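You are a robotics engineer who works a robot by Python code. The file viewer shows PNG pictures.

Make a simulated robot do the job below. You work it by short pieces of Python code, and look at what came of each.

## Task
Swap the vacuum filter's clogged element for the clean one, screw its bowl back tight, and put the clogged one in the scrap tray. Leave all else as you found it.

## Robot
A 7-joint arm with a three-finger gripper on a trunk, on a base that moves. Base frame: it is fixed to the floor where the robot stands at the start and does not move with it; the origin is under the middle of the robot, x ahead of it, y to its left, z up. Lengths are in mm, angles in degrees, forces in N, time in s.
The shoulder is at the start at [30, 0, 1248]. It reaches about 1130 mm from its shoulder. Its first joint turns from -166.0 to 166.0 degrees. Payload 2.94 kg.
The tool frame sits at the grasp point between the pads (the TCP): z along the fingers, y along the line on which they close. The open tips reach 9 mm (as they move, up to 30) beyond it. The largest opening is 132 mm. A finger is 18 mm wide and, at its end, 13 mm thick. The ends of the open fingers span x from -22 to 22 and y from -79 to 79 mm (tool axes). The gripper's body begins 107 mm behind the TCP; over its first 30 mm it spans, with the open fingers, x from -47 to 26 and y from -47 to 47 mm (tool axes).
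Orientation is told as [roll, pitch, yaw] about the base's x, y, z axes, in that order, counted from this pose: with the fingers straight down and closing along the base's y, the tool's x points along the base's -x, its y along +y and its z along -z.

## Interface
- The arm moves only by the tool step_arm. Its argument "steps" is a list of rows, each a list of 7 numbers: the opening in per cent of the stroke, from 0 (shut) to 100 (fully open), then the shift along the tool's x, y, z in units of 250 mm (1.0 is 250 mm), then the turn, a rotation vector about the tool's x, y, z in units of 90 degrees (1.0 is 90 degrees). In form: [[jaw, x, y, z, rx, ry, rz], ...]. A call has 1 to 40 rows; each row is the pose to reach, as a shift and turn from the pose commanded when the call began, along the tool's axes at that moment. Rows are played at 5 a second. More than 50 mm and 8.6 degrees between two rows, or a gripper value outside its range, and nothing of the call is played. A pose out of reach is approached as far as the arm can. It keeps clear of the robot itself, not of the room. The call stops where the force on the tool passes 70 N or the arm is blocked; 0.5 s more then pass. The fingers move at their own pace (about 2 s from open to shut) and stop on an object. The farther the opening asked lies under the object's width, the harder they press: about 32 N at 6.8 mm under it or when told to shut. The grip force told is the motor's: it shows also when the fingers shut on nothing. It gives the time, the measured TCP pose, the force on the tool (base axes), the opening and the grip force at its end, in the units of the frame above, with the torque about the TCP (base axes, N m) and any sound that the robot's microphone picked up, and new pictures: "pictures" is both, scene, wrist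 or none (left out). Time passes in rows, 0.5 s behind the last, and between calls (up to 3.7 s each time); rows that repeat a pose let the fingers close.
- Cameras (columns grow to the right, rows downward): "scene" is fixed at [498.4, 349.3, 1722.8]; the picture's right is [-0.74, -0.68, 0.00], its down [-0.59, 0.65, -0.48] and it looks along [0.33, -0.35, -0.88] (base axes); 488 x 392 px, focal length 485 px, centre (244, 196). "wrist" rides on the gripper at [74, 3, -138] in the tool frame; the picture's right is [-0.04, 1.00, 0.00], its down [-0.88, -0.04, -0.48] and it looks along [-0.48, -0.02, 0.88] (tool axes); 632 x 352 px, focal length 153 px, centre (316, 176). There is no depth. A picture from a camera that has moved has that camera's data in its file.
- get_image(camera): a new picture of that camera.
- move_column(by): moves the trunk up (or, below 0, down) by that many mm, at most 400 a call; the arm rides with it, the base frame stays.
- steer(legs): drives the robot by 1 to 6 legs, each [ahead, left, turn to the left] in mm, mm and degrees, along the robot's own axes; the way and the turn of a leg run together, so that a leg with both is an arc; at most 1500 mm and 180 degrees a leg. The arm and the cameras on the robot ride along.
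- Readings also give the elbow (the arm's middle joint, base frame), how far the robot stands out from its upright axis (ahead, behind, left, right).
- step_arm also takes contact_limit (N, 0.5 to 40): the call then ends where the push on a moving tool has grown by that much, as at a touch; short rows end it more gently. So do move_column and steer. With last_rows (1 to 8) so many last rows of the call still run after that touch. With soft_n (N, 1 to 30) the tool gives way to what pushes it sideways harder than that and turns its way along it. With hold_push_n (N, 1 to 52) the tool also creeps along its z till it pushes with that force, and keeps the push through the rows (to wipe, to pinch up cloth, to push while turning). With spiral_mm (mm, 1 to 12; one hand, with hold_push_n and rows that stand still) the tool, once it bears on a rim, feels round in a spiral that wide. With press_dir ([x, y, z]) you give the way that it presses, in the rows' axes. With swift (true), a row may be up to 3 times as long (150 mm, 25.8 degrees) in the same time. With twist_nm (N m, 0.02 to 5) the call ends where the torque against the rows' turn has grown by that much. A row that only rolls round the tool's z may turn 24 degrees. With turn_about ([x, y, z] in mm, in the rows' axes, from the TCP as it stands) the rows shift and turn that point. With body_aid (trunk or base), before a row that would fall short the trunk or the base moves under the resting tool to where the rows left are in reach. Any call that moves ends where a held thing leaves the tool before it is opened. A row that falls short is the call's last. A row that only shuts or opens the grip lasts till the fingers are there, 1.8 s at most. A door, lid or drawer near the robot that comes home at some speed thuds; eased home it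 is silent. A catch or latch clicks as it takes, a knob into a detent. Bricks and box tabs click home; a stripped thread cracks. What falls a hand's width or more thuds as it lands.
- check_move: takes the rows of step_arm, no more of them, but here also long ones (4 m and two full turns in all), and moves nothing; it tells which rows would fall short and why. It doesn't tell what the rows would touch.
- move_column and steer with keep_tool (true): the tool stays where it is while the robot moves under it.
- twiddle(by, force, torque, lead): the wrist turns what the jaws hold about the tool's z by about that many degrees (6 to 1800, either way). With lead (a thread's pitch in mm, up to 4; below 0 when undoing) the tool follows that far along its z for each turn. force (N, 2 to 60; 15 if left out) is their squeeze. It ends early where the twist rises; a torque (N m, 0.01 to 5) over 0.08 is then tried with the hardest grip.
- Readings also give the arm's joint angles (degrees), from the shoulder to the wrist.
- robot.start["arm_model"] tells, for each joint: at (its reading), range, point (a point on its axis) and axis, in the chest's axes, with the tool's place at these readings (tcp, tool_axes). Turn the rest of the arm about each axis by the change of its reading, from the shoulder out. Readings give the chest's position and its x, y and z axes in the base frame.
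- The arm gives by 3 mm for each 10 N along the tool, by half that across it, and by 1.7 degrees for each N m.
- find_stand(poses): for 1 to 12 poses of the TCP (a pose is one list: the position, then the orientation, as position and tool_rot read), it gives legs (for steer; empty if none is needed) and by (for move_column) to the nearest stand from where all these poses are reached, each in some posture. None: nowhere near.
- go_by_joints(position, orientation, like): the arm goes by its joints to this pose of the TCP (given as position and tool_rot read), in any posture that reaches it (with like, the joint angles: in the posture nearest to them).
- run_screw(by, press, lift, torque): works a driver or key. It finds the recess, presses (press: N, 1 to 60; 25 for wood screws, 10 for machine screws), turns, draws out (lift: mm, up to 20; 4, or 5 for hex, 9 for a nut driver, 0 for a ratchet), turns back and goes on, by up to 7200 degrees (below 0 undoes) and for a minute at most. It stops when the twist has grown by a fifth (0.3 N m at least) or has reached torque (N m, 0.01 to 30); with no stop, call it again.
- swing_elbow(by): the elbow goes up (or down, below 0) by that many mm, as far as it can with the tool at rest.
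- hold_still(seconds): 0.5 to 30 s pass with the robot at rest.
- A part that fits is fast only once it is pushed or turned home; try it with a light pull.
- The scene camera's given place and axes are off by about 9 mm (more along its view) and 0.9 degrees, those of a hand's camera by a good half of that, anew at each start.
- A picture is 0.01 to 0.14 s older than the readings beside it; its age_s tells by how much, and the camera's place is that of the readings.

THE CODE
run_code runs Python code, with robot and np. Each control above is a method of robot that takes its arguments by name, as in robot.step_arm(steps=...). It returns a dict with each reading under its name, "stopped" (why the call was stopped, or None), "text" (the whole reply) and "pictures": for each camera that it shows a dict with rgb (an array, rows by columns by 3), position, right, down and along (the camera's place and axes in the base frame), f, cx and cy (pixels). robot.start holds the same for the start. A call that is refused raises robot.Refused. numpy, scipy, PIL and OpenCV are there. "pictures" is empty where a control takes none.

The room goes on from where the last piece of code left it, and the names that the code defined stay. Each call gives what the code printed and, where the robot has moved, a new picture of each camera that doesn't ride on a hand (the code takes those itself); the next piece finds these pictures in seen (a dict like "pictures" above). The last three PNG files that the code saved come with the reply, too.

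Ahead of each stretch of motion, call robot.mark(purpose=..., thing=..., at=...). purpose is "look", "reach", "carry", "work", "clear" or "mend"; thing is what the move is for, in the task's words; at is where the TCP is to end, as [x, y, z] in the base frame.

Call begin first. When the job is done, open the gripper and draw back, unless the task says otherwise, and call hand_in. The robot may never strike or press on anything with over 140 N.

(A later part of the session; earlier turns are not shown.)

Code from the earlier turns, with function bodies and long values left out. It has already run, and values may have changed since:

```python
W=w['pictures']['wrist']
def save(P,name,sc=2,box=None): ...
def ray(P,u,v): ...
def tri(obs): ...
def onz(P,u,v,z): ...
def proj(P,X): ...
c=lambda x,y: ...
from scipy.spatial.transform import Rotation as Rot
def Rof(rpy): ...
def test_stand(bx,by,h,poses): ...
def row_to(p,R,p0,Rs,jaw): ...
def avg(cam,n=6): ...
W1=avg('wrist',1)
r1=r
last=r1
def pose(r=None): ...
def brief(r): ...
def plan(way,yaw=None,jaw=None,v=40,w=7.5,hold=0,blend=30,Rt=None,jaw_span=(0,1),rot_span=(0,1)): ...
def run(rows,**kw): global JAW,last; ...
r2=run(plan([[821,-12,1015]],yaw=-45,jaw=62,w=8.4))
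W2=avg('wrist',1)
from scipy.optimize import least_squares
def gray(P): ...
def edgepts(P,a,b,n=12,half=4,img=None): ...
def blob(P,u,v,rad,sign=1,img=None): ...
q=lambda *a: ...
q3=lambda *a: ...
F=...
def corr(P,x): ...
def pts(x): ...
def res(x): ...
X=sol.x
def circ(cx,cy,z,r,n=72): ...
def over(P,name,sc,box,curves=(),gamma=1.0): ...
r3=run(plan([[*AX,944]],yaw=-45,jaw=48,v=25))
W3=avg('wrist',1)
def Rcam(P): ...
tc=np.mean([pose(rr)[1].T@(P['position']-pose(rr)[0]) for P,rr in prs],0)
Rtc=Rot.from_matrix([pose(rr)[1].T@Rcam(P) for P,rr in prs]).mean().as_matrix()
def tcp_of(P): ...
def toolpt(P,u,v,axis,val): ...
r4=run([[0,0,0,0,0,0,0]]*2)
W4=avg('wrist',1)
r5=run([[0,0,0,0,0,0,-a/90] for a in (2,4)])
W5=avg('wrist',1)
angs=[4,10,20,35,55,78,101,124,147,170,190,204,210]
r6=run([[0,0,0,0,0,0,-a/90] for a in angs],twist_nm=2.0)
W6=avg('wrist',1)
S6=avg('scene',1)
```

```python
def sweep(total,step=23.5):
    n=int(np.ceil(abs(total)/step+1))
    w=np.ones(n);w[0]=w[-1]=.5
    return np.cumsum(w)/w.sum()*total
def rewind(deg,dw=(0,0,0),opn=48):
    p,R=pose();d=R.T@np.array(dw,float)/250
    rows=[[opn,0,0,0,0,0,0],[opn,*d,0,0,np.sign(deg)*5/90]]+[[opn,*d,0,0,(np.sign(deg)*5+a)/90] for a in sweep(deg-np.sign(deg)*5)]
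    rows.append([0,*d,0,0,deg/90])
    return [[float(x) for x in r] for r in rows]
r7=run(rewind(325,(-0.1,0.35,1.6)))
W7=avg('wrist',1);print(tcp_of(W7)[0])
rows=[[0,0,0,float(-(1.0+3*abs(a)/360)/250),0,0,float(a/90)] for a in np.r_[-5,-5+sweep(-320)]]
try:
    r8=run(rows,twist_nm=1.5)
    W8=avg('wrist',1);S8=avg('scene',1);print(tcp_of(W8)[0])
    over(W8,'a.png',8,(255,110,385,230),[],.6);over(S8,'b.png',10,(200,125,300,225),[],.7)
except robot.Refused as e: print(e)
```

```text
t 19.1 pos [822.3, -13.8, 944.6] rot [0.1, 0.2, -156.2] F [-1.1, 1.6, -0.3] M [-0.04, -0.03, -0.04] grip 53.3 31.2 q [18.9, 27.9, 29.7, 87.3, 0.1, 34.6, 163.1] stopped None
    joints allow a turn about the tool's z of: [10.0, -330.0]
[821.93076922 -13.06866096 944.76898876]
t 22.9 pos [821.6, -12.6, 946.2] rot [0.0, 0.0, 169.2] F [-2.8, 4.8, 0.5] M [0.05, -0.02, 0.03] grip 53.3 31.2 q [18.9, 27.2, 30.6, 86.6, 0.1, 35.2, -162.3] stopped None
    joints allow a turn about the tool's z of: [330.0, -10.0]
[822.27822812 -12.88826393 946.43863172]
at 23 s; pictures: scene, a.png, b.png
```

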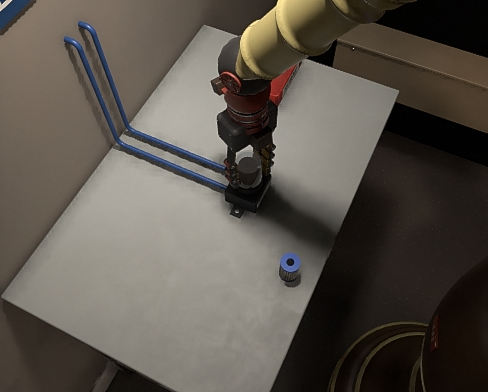

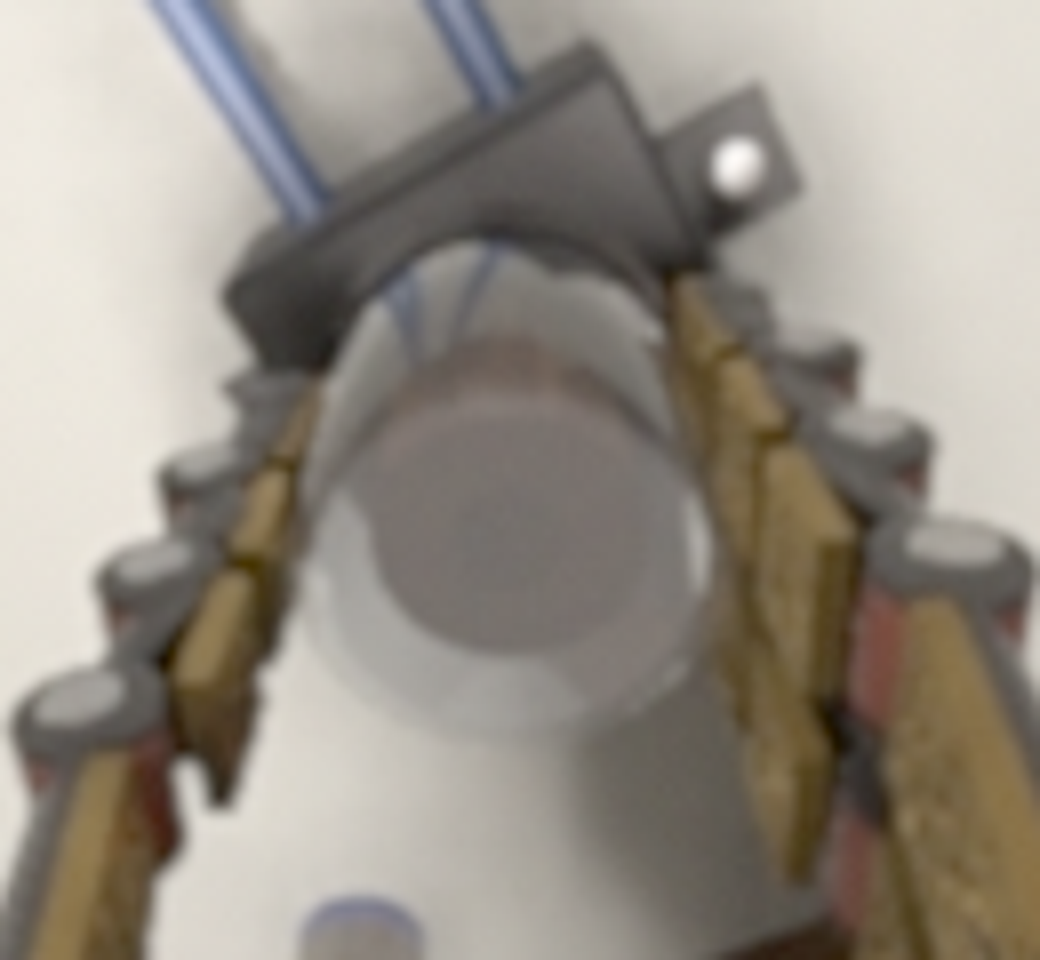

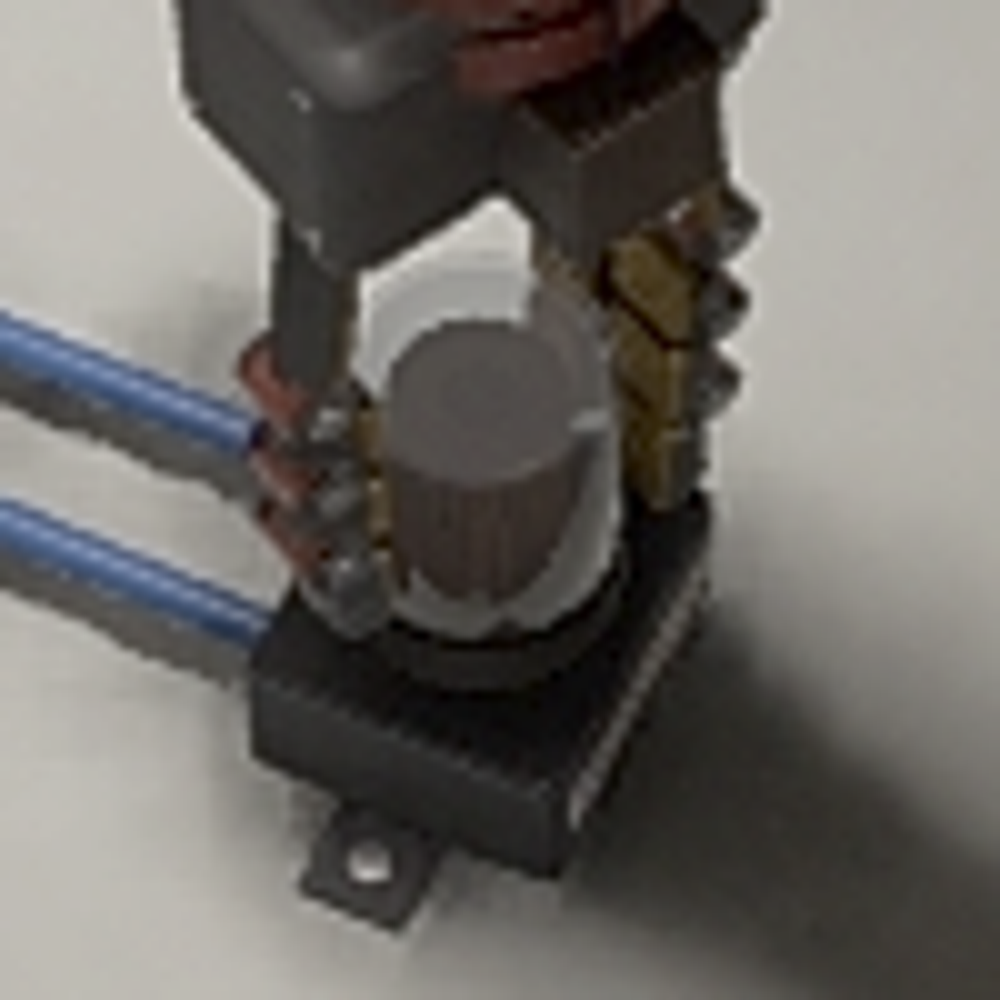

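```python
r9=run([[0,0,0,-d/250,0,0,0] for d in (1.5,3,5,7,9)],contact_limit=7)
W9=avg('wrist',1);S9=avg('scene',1);print(tcp_of(W9)[0])
over(W9,'a.png',8,(255,110,385,230),[],.6);over(S9,'b.png',10,(200,125,300,225),[],.7)
```

```text
t 24.1 pos [821.6, -12.6, 946.2] rot [-0.1, 0.0, 169.6] F [1.5, 4.9, -1.3] M [0.02, 0.0, -0.04] grip 53.3 31.0 q [18.9, 27.1, 30.7, 86.7, 0.1, 35.1, -162.6] stopped stopped in row 4: the force on the tool changed by as much as was asked; the commanded pose now lies on the row's line, as far along as the tool got
    joints allow a turn about the tool's z of: [330.0, -10.0]
    stopped in row 4: the force on the tool changed by as much as was asked; the commanded pose now lies on the row's line, as far along as the tool got
[822.10542242 -11.95266812 947.58129586]
at 24 s; pictures: scene, a.png, b.png
```

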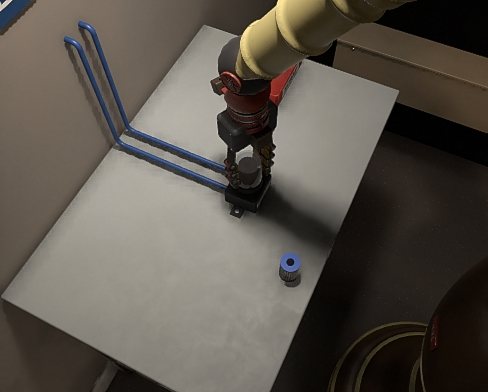

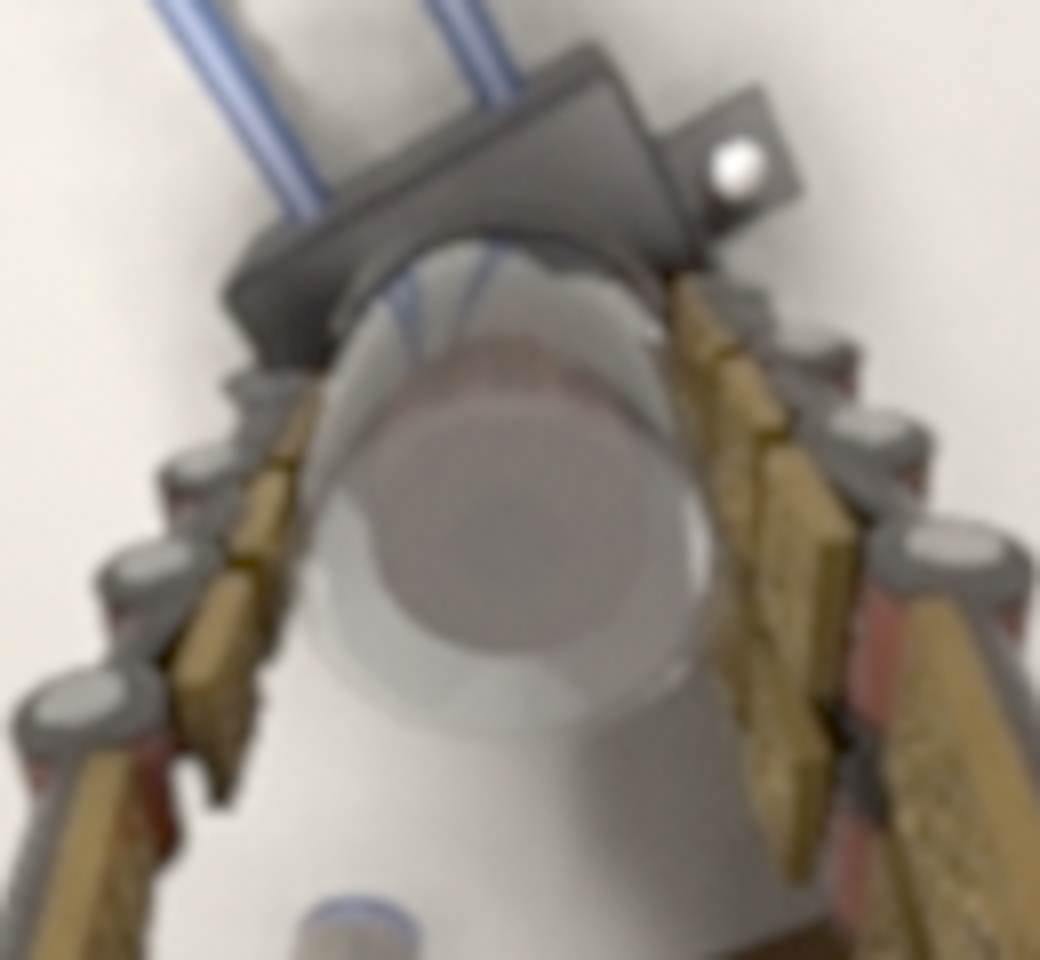

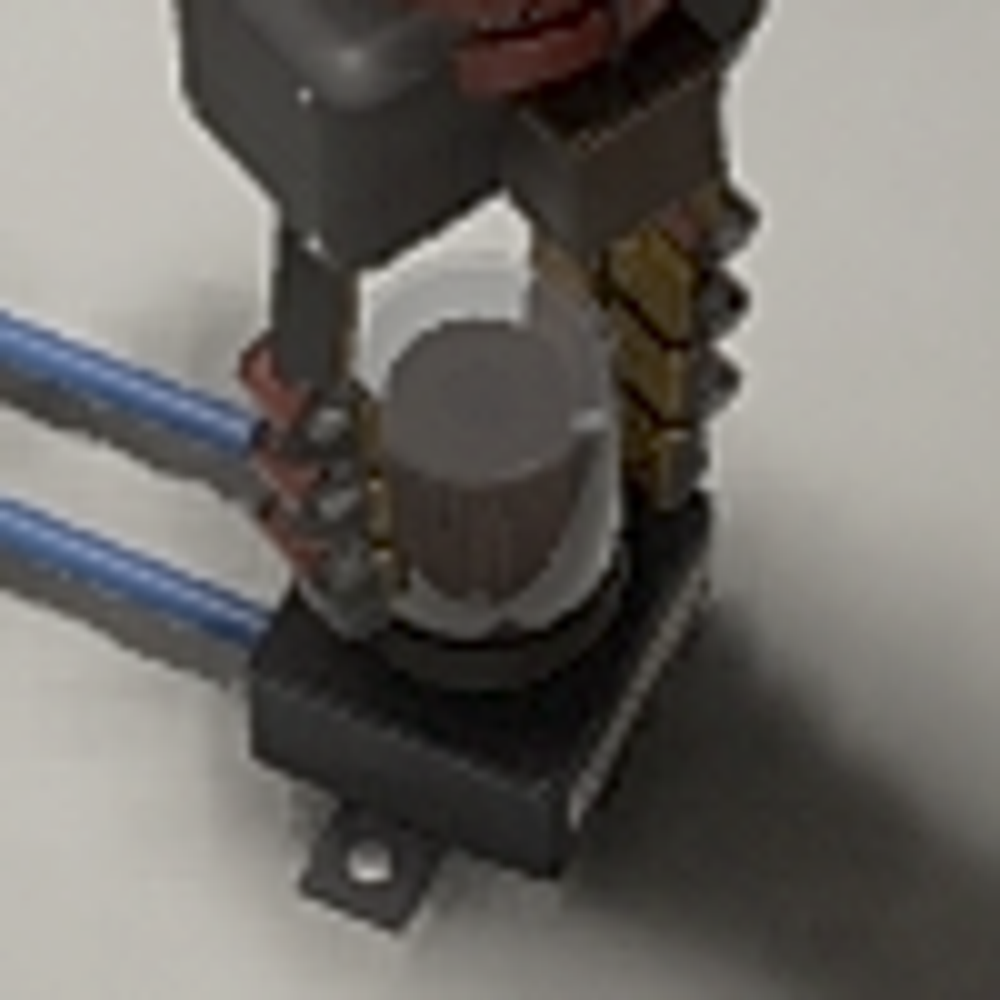

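```python
r10=run(rewind(325,(0,0.5,0)))
W10=avg('wrist',1);print(tcp_of(W10)[0])
rows=[[0,0,0,float(-(1.0+5.5*abs(a)/325)/250),0,0,float(a/90)] for a in np.r_[-5,-5+sweep(-320)]]
try:
    r11=run(rows,twist_nm=1.5)
    W11=avg('wrist',1);S11=avg('scene',1);print(tcp_of(W11)[0])
    over(W11,'a.png',8,(255,110,385,230),[],.6);over(S11,'b.png',10,(200,125,300,225),[],.7)
except robot.Refused as e: print(e)
```

```text
t 30.8 pos [823.1, -12.6, 948.2] rot [0.0, 0.2, -156.2] F [-1.8, 2.0, 2.8] M [-0.02, -0.02, 0.04] grip 53.3 31.1 q [19.0, 26.4, 31.9, 85.7, 0.2, 35.5, 163.0] stopped None
    joints allow a turn about the tool's z of: [0.0, -330.0]
[822.69305081 -12.81079301 947.91717991]
t 34.4 pos [821.2, -13.9, 951.4] rot [0.1, -0.2, 169.0] F [0.8, 5.7, -7.8] M [0.21, 0.11, -0.01] grip 53.3 31.2 q [19.0, 25.9, 32.3, 85.5, 0.3, 36.2, -162.3] stopped None
    joints allow a turn about the tool's z of: [330.0, -10.0]
[821.7552023  -12.99002323 951.05108371]
at 34 s; pictures: scene, a.png, b.png
```

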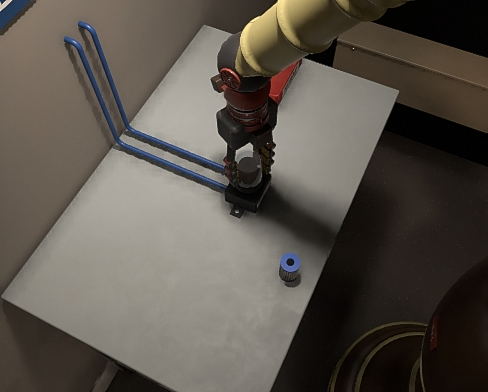

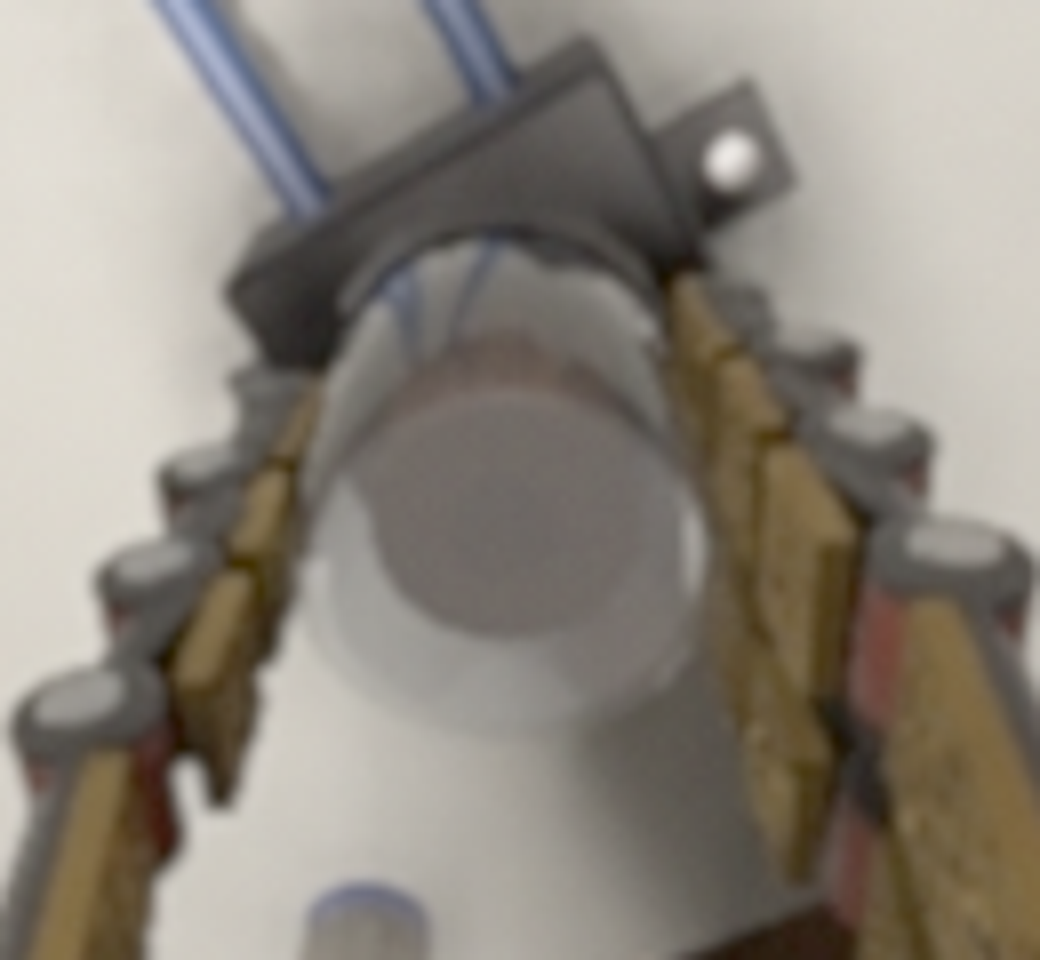

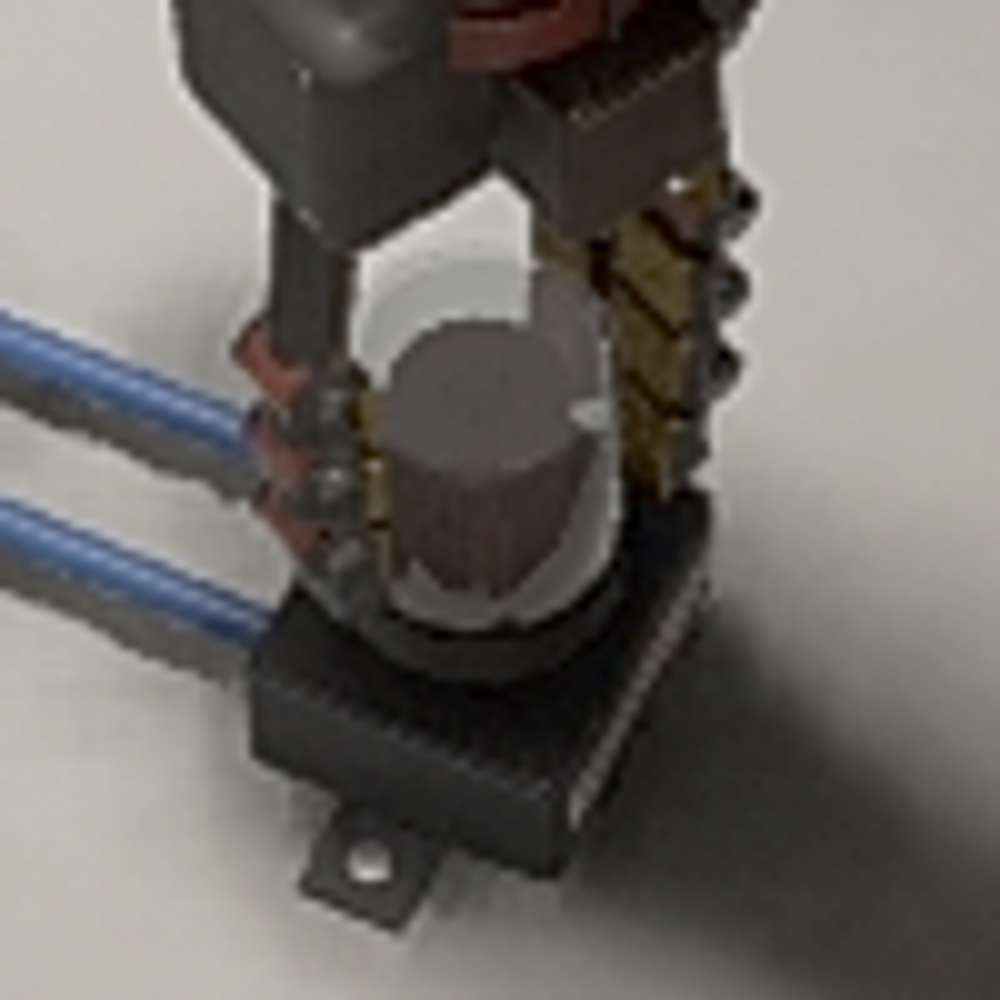

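```python
r12=run(rewind(325,(0,0.6,-3.0)))
W12=avg('wrist',1);print(tcp_of(W12)[0])
rows=[[0,0,0,float(-(1.5+5.0*abs(a)/250)/250),0,0,float(a/90)] for a in np.r_[-5,-5+sweep(-245)]]
r13=run(rows,twist_nm=1.5)
W13=avg('wrist',1);S13=avg('scene',1);print(tcp_of(W13)[0])
over(W13,'a.png',8,(255,110,385,230),[],.6);over(S13,'b.png',10,(200,125,300,225),[],.7)
```

```text
t 41.3 pos [822.6, -12.7, 950.7] rot [0.3, 0.1, -156.2] F [0.6, 0.2, -0.2] M [-0.01, -0.04, 0.03] grip 53.3 30.6 q [18.8, 25.5, 33.2, 84.9, -0.2, 36.0, 163.5] stopped None
    joints allow a turn about the tool's z of: [0.0, -330.0]
[823.15734521 -13.14809054 951.26131889]
t 44.5 pos [822.0, -13.6, 957.0] rot [-0.3, 0.1, 93.9] F [-0.4, -0.3, 0.2] M [-0.02, 0.0, 0.0] grip 53.2 30.8 q [18.8, 24.7, 33.2, 85.0, -0.1, 36.5, -86.7] stopped None
    joints allow a turn about the tool's z of: [250.0, -80.0]
[822.83278943 -12.35549407 957.48146821]
at 45 s; pictures: scene, a.png, b.png
```

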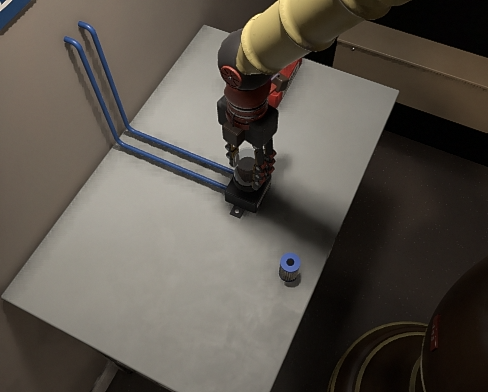

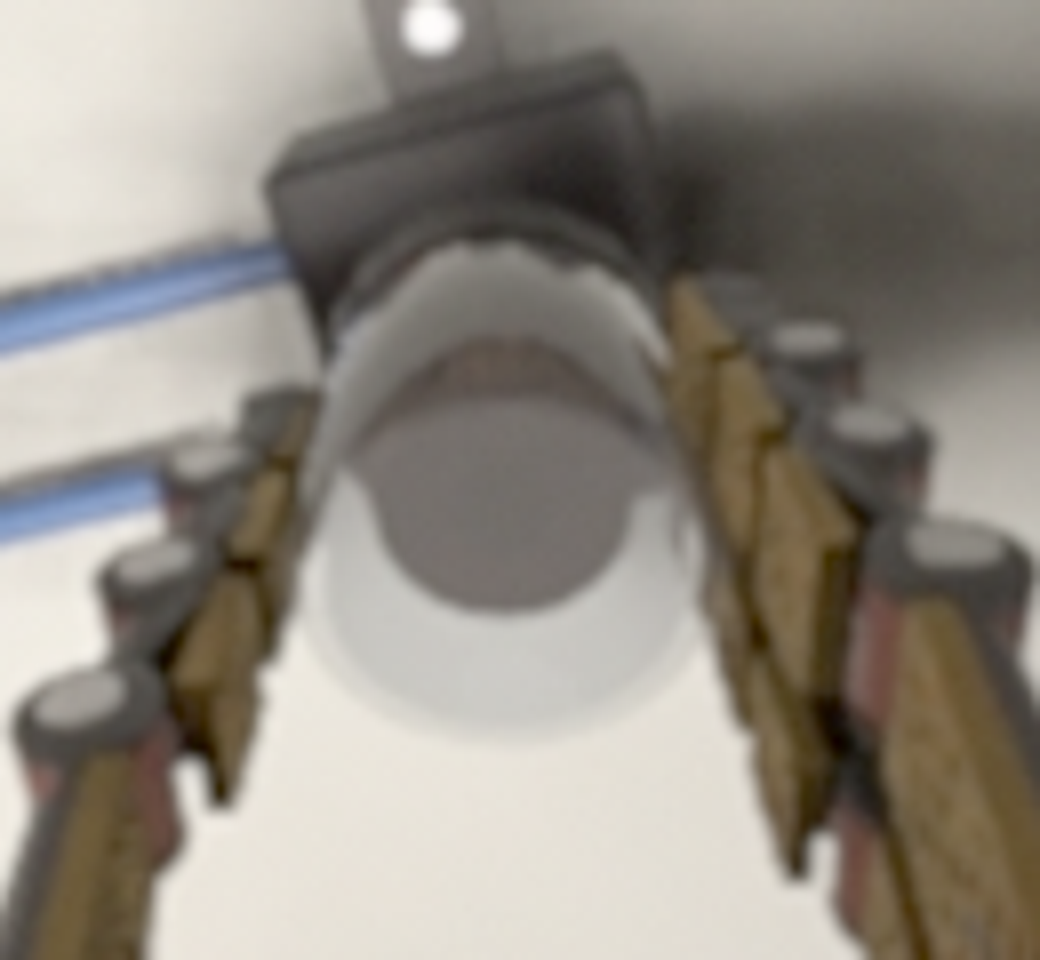

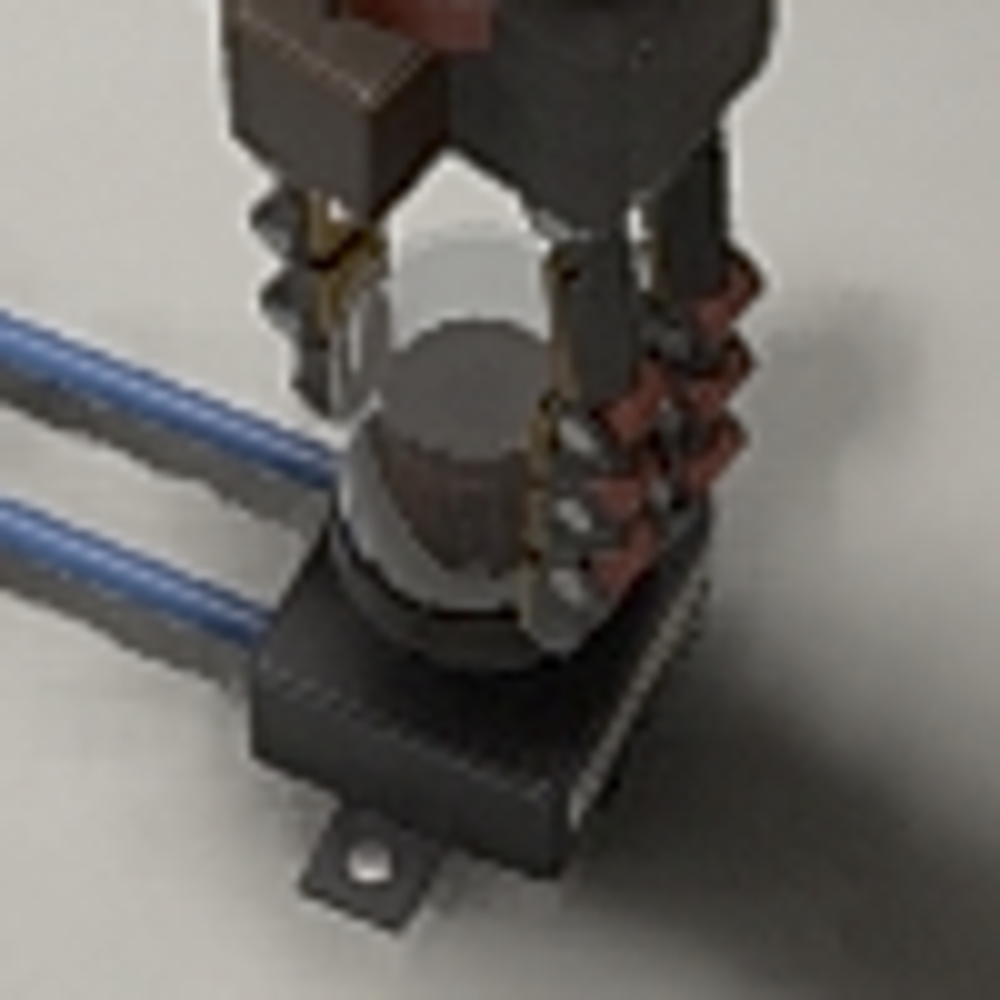

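```python
BP=np.array([782.,112.])
robot.mark(purpose='carry',thing="vacuum filter's bowl",at=[*BP,905])
p,R=pose()
r14=run(plan([[p[0],p[1],1048],[*BP,1048],[*BP,925]],yaw=106,v=30,blend=26,rot_span=(.25,.8)))
W14=avg('wrist',1);S14=avg('scene',1);print(tcp_of(W14)[0])
save(W14,'w.png',2.5);over(S14,'b.png',8,(160,120,300,280),[],.7)
```

```text
t 48.5 pos [782.1, 113.8, 926.4] rot [0.1, 0.1, 105.8] F [-0.1, -0.2, 0.3] M [-0.01, 0.0, 0.01] grip 53.2 30.6 q [5.8, 26.3, 35.0, 85.0, -0.1, 33.4, -85.6] stopped None
    joints allow a turn about the tool's z of: [250.0, -80.0]
[782.14700419 114.31012027 926.84631843]
at 49 s; pictures: scene, w.png, b.png
```

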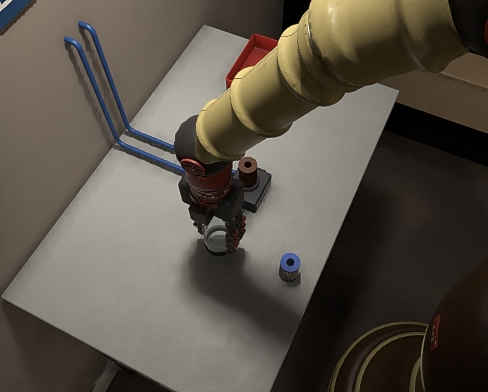

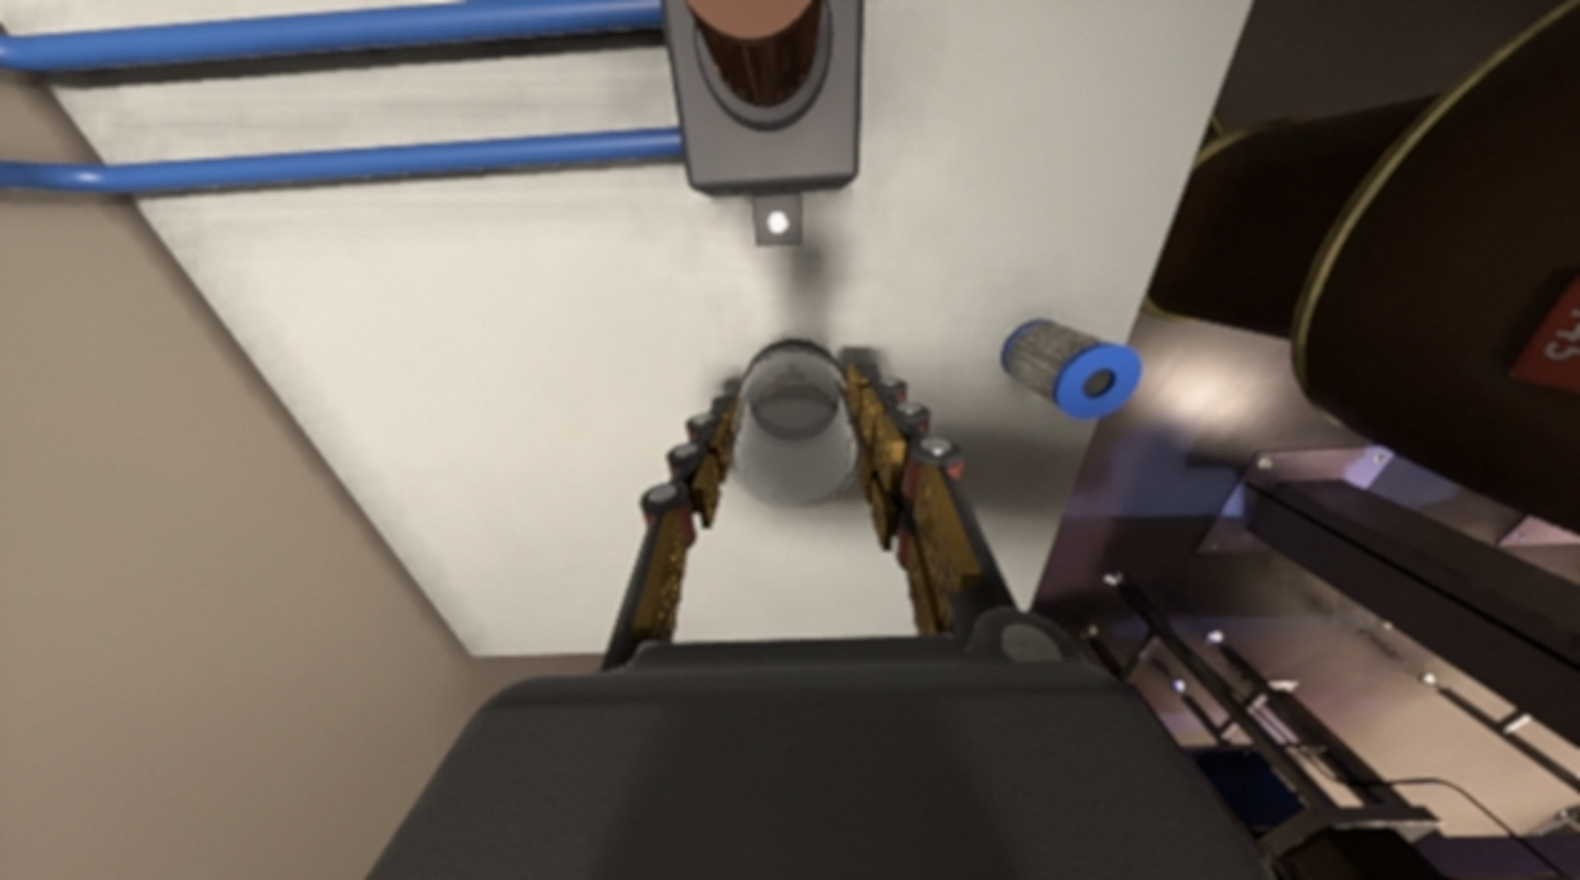

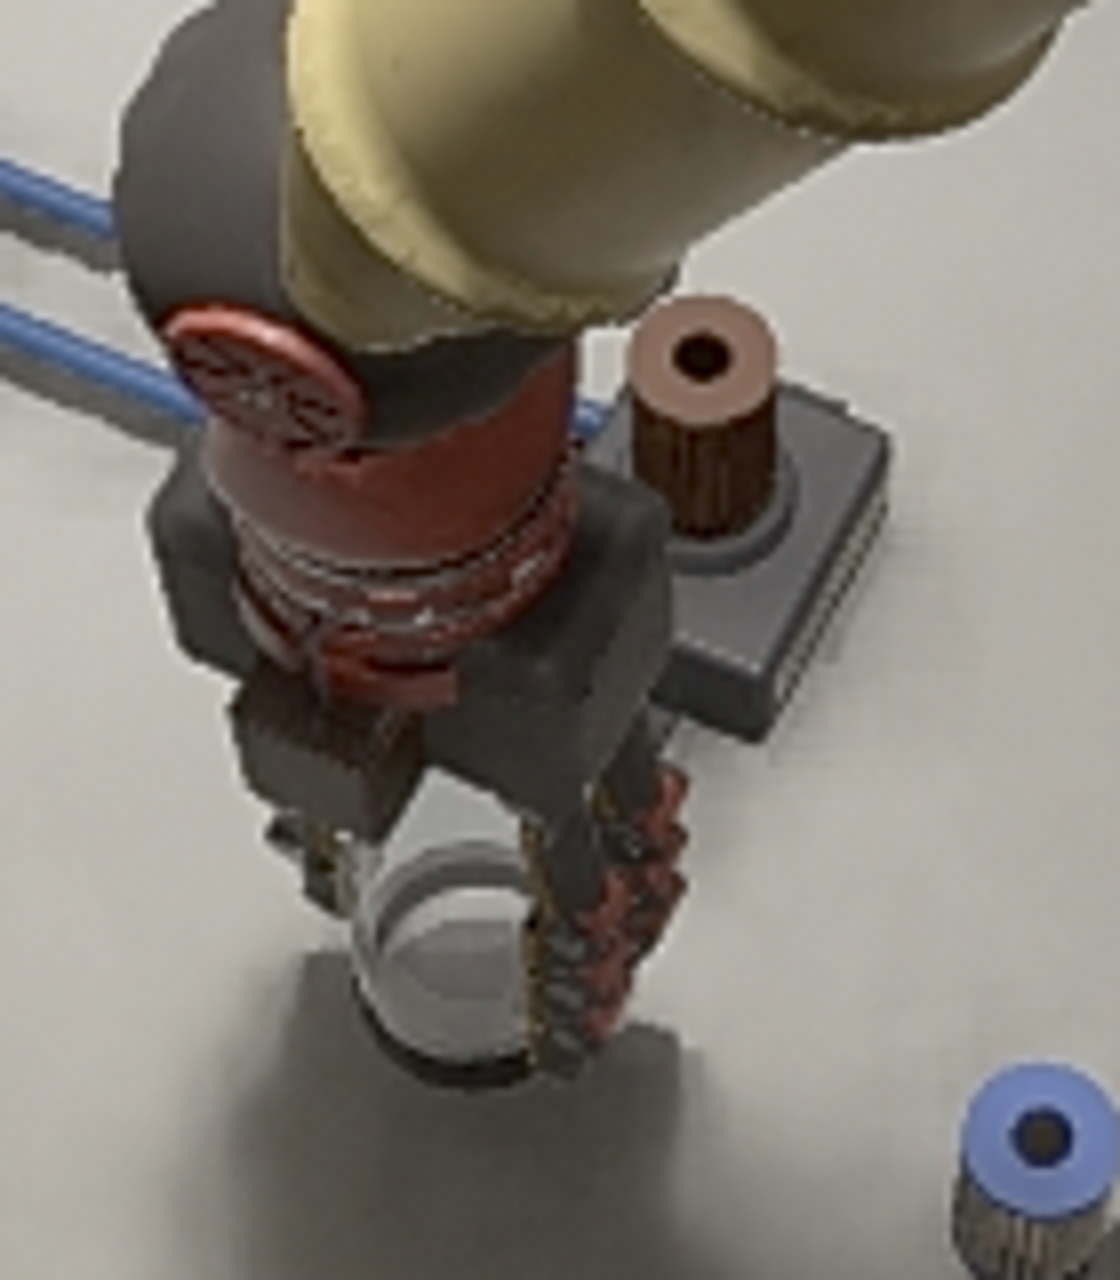

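```python
r15=run([[0,0,0,d/250,0,0,0] for d in (5,10,14,17,20,22,24,26,28,30,32)],contact_limit=3)
W15=avg('wrist',1);S15=avg('scene',1);print(tcp_of(W15)[0])
over(S15,'b.png',8,(180,140,300,280),[],.7)
```

```text
t 50.5 pos [783.3, 112.9, 903.3] rot [0.1, 0.1, 105.8] F [0.8, -0.2, -0.7] M [0.04, 0.03, 0.0] grip 53.2 30.5 q [6.0, 28.4, 35.8, 84.1, -0.2, 31.5, -85.7] stopped stopped in row 8: the force on the tool changed by as much as was asked; the commanded pose now lies on the row's line, as far along as the tool got
    joints allow a turn about the tool's z of: [250.0, -80.0]
    stopped in row 8: the force on the tool changed by as much as was asked; the commanded pose now lies on the row's line, as far along as the tool got
[782.14893568 113.16181597 903.32092785]
at 51 s; pictures: scene, b.png
```

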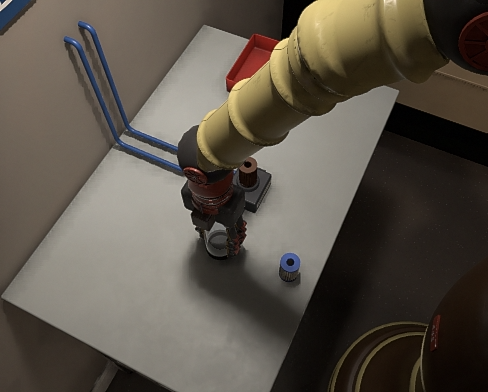

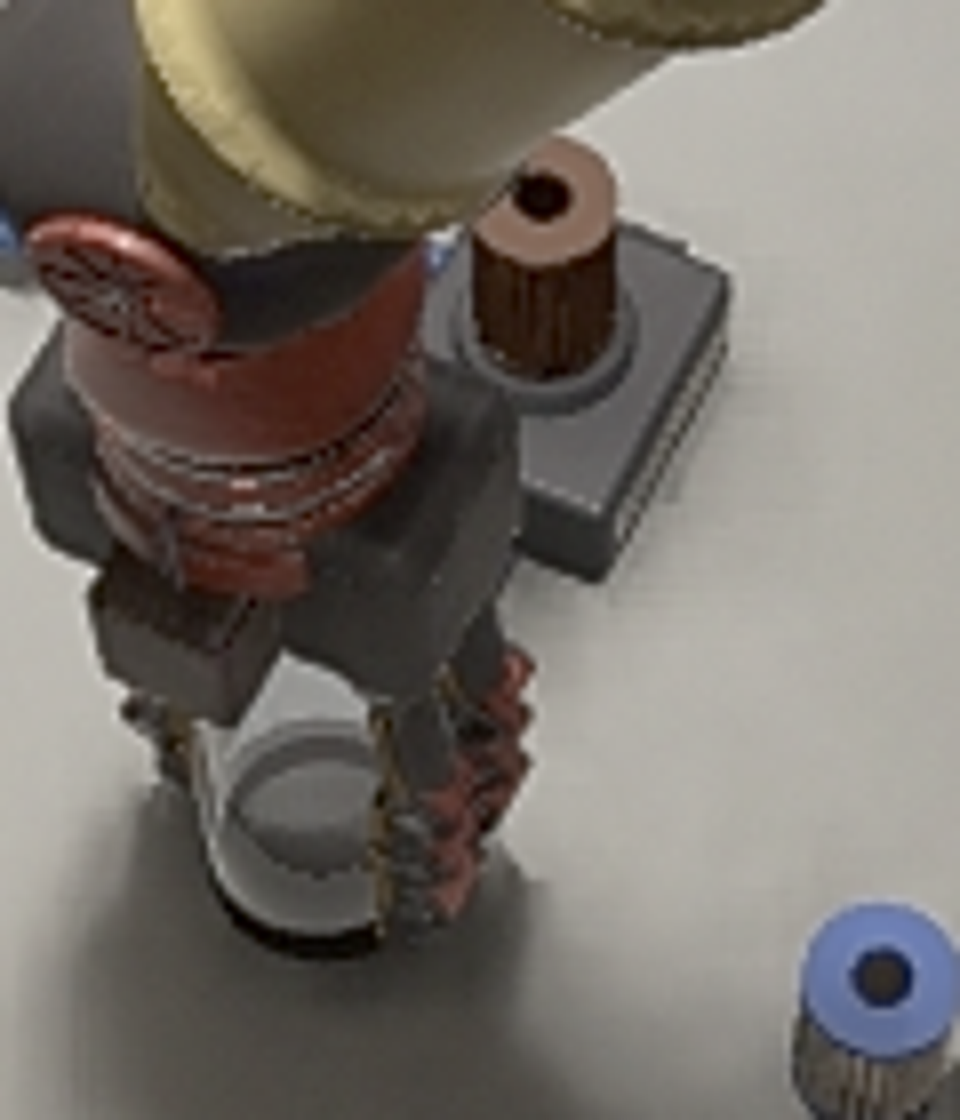

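```python
BOWL=np.array([782.6,113.1,903.3])
AX=np.array([822.4,-12.8])
robot.mark(purpose='clear',thing="vacuum filter's bowl",at=[*BOWL])
run([[52,0,0,0,0,0,0]])
W16=avg('wrist',1)
robot.mark(purpose='reach',thing="clogged element",at=[*AX,948])
last['position']=list(BOWL)
r17=run(plan([[*BOWL[:2],1008],[*AX,1008],[*AX,948]],yaw=130,jaw=46,v=32,blend=28,rot_span=(.25,.8),jaw_span=(.3,.6)))
W17=avg('wrist',1);S17=avg('scene',1);print(tcp_of(W17)[0])
cv=[circ(*AX,950.5,18)]
over(W17,'a.png',10,(255,110,385,230),cv,.6);over(S17,'b.png',8,(180,130,310,280),cv,.7)
```

```text
t 51.7 pos [782.7, 112.5, 903.2] rot [0.2, 0.2, 105.8] F [1.0, -0.2, -1.1] M [0.02, 0.0, -0.03] grip 68.5 0.1 q [6.1, 28.5, 35.7, 83.9, -0.2, 31.7, -85.7] stopped None
    mean force: [-0.01, -0.18, -0.28]
    joints allow a turn about the tool's z of: [250.0, -80.0]
t 55.2 pos [824.4, -14.1, 947.7] rot [-0.3, -0.2, 130.4] F [-0.2, 0.0, 0.2] M [-0.03, 0.02, -0.01] grip 60.8 0.1 q [19.2, 25.6, 33.8, 84.2, 0.7, 36.1, -124.1] stopped None
    joints allow a turn about the tool's z of: [290.0, -40.0]
[823.49401561 -14.344008   947.66507454]
at 55 s; pictures: scene, a.png, b.png
```

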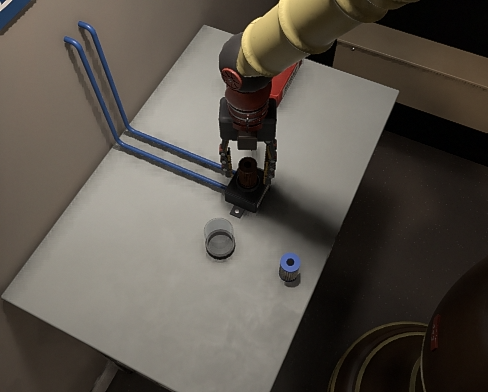

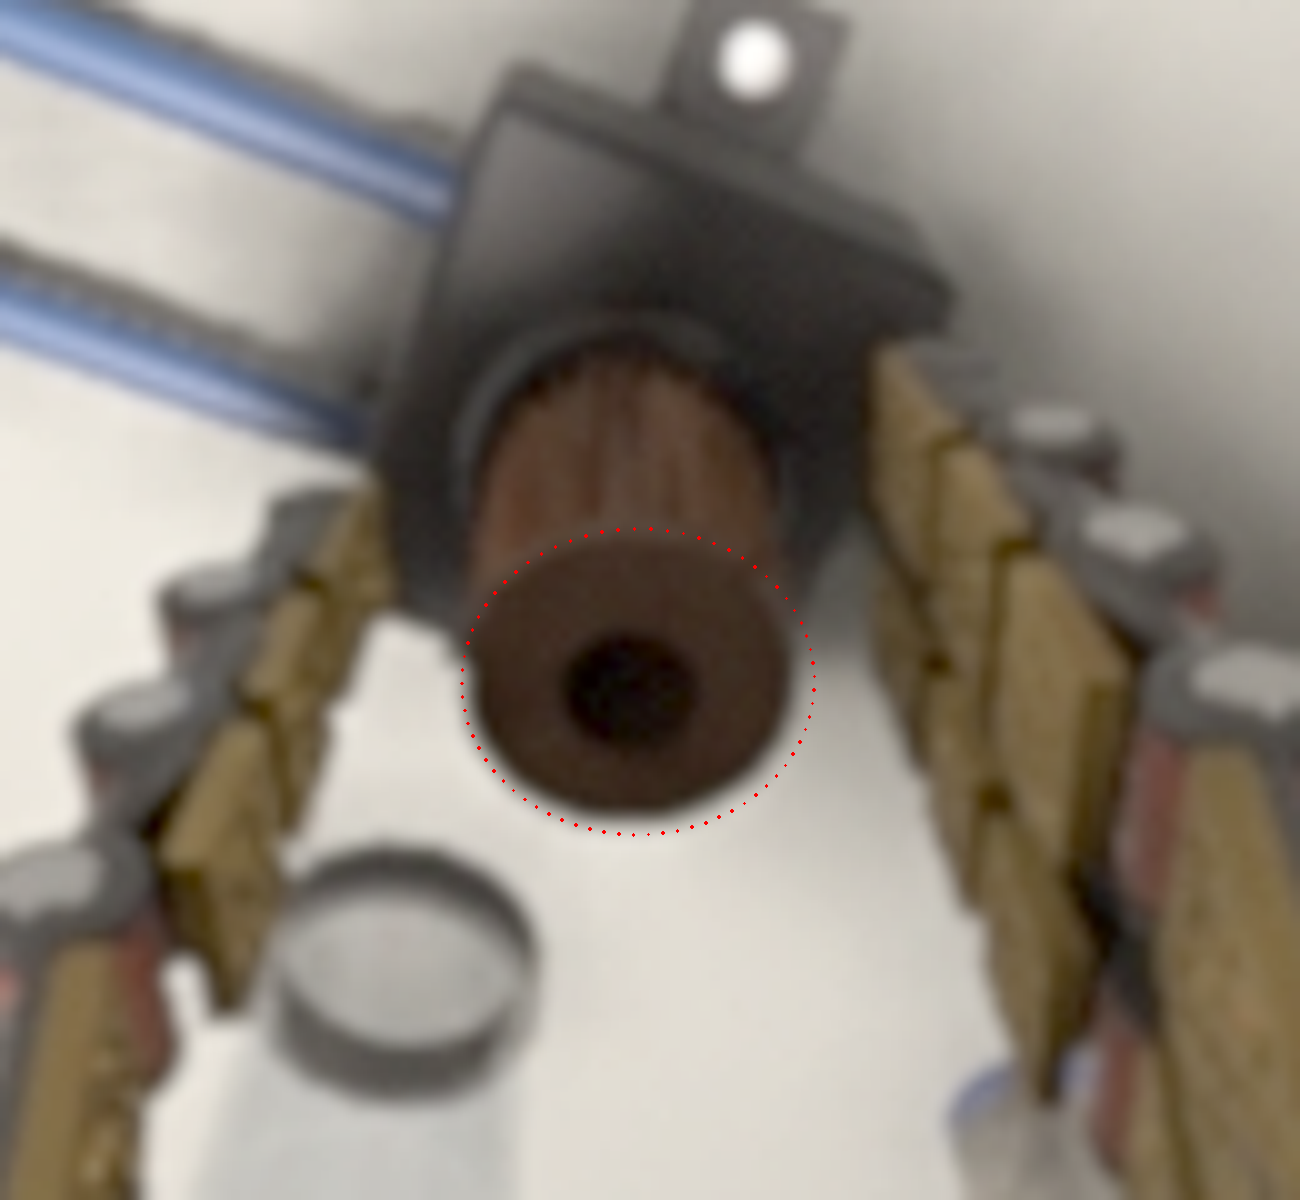

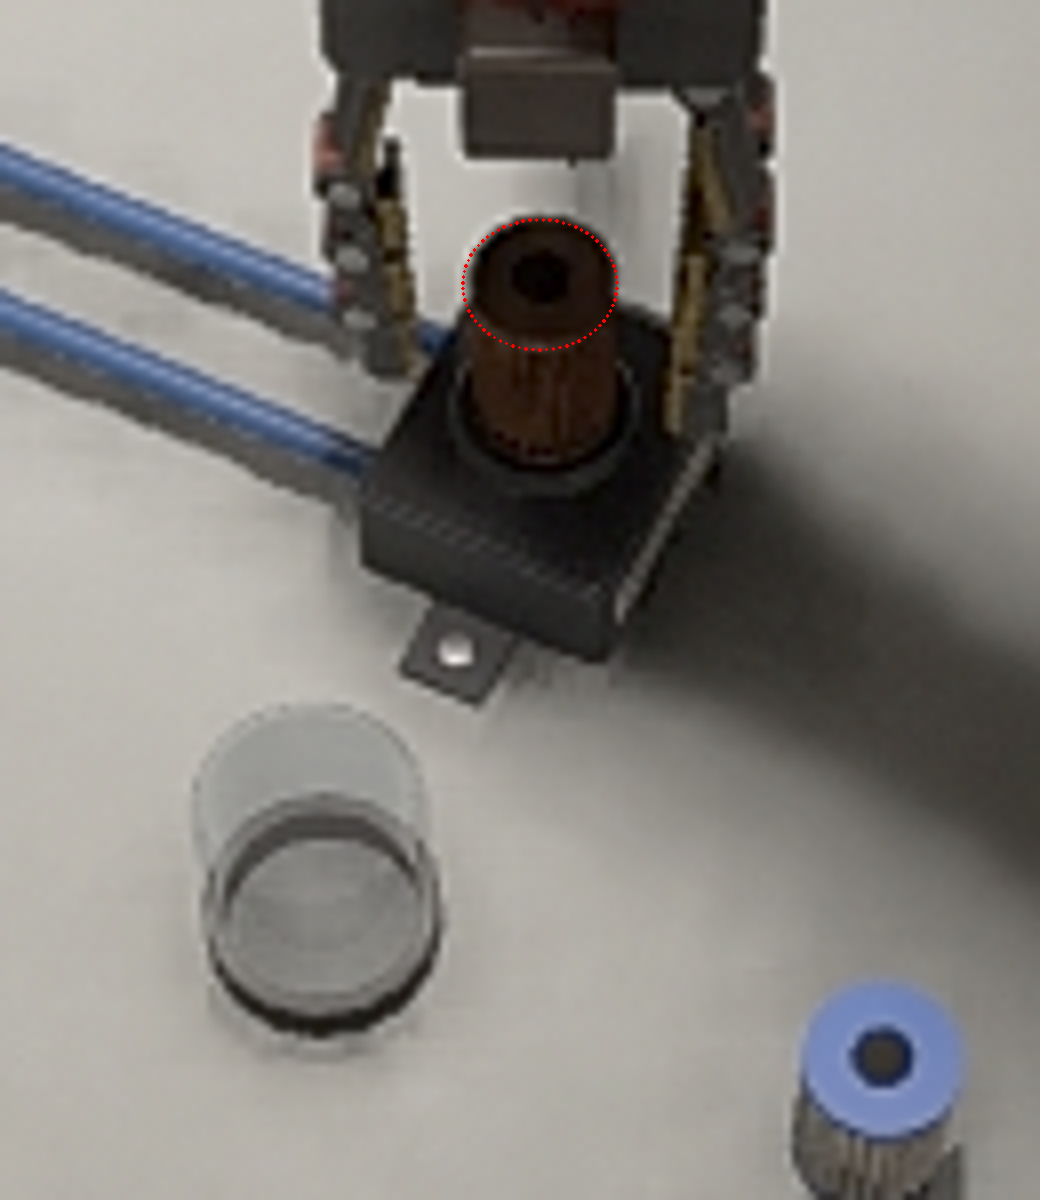

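```python
Ws=[(W,robot.start),(W1,r1),(W2,r2),(W3,r3),(W4,r4),(W5,r5),(W6,r6),(W7,r7),(W8,r8),(W9,r9),(W10,r10),(W11,r11),(W12,r12),(W13,r13),(W14,r14),(W15,r15),(W17,r17)]
def fuse(P,rr):
    if P.get('fused'): return
    p,R=tcp_of(P);p2,R2=pose(rr)
    Rm=Rot.from_matrix([R,R2]).mean().as_matrix();pm=(p+p2)/2
    P['position']=pm+Rm@tc;P['right'],P['down'],P['along']=(Rm@Rtc).T;P['fused']=1
for P,rr in Ws: fuse(P,rr)
PX=pts(X)
for i,(P,rr) in enumerate(Ws[4:]):
    for k in('b1','b2'):
        u,v=proj(corr(P,X),PX[k])
        if 5<u<627 and 5<v<250:
            uu,vv=blob(P,u,v,6.5);G=gray(P)
            ring=np.median([G[int(vv+7*np.sin(a)),int(uu+7*np.cos(a))] for a in np.arange(0,6.28,.4)])
            ok=G[int(vv),int(uu)]>205 and ring<125 and np.hypot(uu-u,vv-v)<4
            if ok: F[k].append((P,uu,vv));print(i+4,k,round(uu-u,1),round(vv-v,1))
for P in (W14,W15):
    u,v=proj(corr(P,X),PX['blue']);uu,vv=blob(P,u,v,10,-1,P['rgb'][...,2]);print('blue',uu-u,vv-v);F['blue'].append((P,uu,vv))
F['el']=[(S14,*blob(S14,247.8,164.7,6,-1,S14['rgb'][...,0])),F['el'][1],(W17,*blob(W17,318.1,179,11,-1,W17['rgb'][...,0]))]
ids={id(P):i for i,(P,_) in enumerate(Ws)}
corr0=corr
def corrn(P,x):
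    i=ids.get(id(P))
    if i is not None and len(x)>26:
        d=x[26+6*i:32+6*i];p,R=tcp_of(P);R=Rot.from_rotvec(d[3:],degrees=True).as_matrix()@R
        P=dict(P);P['position']=p+d[:3]+R@tc;P['right'],P['down'],P['along']=(R@Rtc).T
    return corr0(P,x)
corr=corrn
def res2(x): return np.r_[res(x),(x[26:].reshape(-1,6)/[.5,.5,.5,.1,.1,.1]).ravel()]
sol=least_squares(res2,np.r_[X[:26],np.zeros(6*len(Ws))],x_scale='jac',max_nfev=8);X=sol.x
print(X[:26].round(2));print(np.sqrt(np.diag(np.linalg.inv(sol.jac.T@sol.jac)))[:26].round(2));print(X[26:].reshape(-1,6).round(2))
print('elem in tool',toolpt(W17,*F['el'][2][1:],2,tcp_of(W17)[0][2]-X[19]),tcp_of(W17)[0])
cv=[circ(*X[17:20],17),circ(*X[17:19],X[19]-55,17),circ(*X[17:19],888,23)]
over(W17,'a.png',10,(255,110,385,230),cv,.6);over(S17,'b.png',14,(218,145,280,220),cv,.6)
```

```text
4 b1 0.6 0.5
5 b1 0.2 0.5
6 b2 -1.9 -0.3
7 b1 -1.0 -0.1
8 b2 -1.6 0.0
9 b2 -1.9 0.3
10 b1 -1.4 -0.8
11 b2 -1.2 0.7
13 b2 -1.1 1.9
14 b1 -1.3 3.1
16 b2 -2.3 1.0
blue -2.6367232198174975 2.5389574700865296
blue -4.71125104430962 3.027173417955879
[  -1.69   -2.37   -2.71   -0.24   -0.13    0.1     1.74    7.86    1.59    0.22   -0.29    0.67  841.62    0.28  586.93 -642.14  158.32  823.26  -12.97
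  949.02  845.99   51.72    0.28  650.18   66.8   898.87]
[0.51 1.44 2.54 0.12 0.1  0.14 3.4  3.43 3.59 0.2  0.21 0.18 3.24 0.   0.96 2.61 2.5  0.21 0.21 2.98 3.1  0.23 0.   0.66 0.52 2.99]
[[ 0.04  0.02  0.03 -0.01 -0.02  0.  ]
 [ 0.49 -0.12  0.16  0.01 -0.04 -0.04]
 [ 0.07  0.06 -0.17  0.03 -0.02 -0.  ]
 [-0.12  0.02 -0.02  0.    0.01  0.  ]
 [-0.14  0.1  -0.03  0.01  0.01  0.  ]
 [ 0.01  0.25 -0.    0.02 -0.   -0.  ]
 [-0.31 -0.03  0.08 -0.01  0.02 -0.01]
 [ 0.07  0.15 -0.01  0.01 -0.01 -0.  ]
 [-0.07  0.15 -0.01  0.01  0.   -0.  ]
 [ 0.06 -0.13  0.   -0.01 -0.    0.  ]
 [-0.23 -0.25  0.06 -0.02  0.02  0.01]
 [ 0.38  0.29 -0.13  0.03 -0.03  0.02]
 [ 0.    0.    0.    0.   -0.   -0.  ]
 [ 0.06 -0.11 -0.01 -0.01 -0.    0.  ]
 [ 0.33  0.09 -0.14  0.   -0.02 -0.01]
 [-0.22 -0.33  0.17 -0.01  0.02  0.02]
 [-0.39 -0.19  0.05 -0.01  0.01 -0.01]]
elem in tool [-1.4 -0.4 -1.3] [823.94700781 -14.222004   947.68253727]
at 55 s; pictures: a.png, b.png
```

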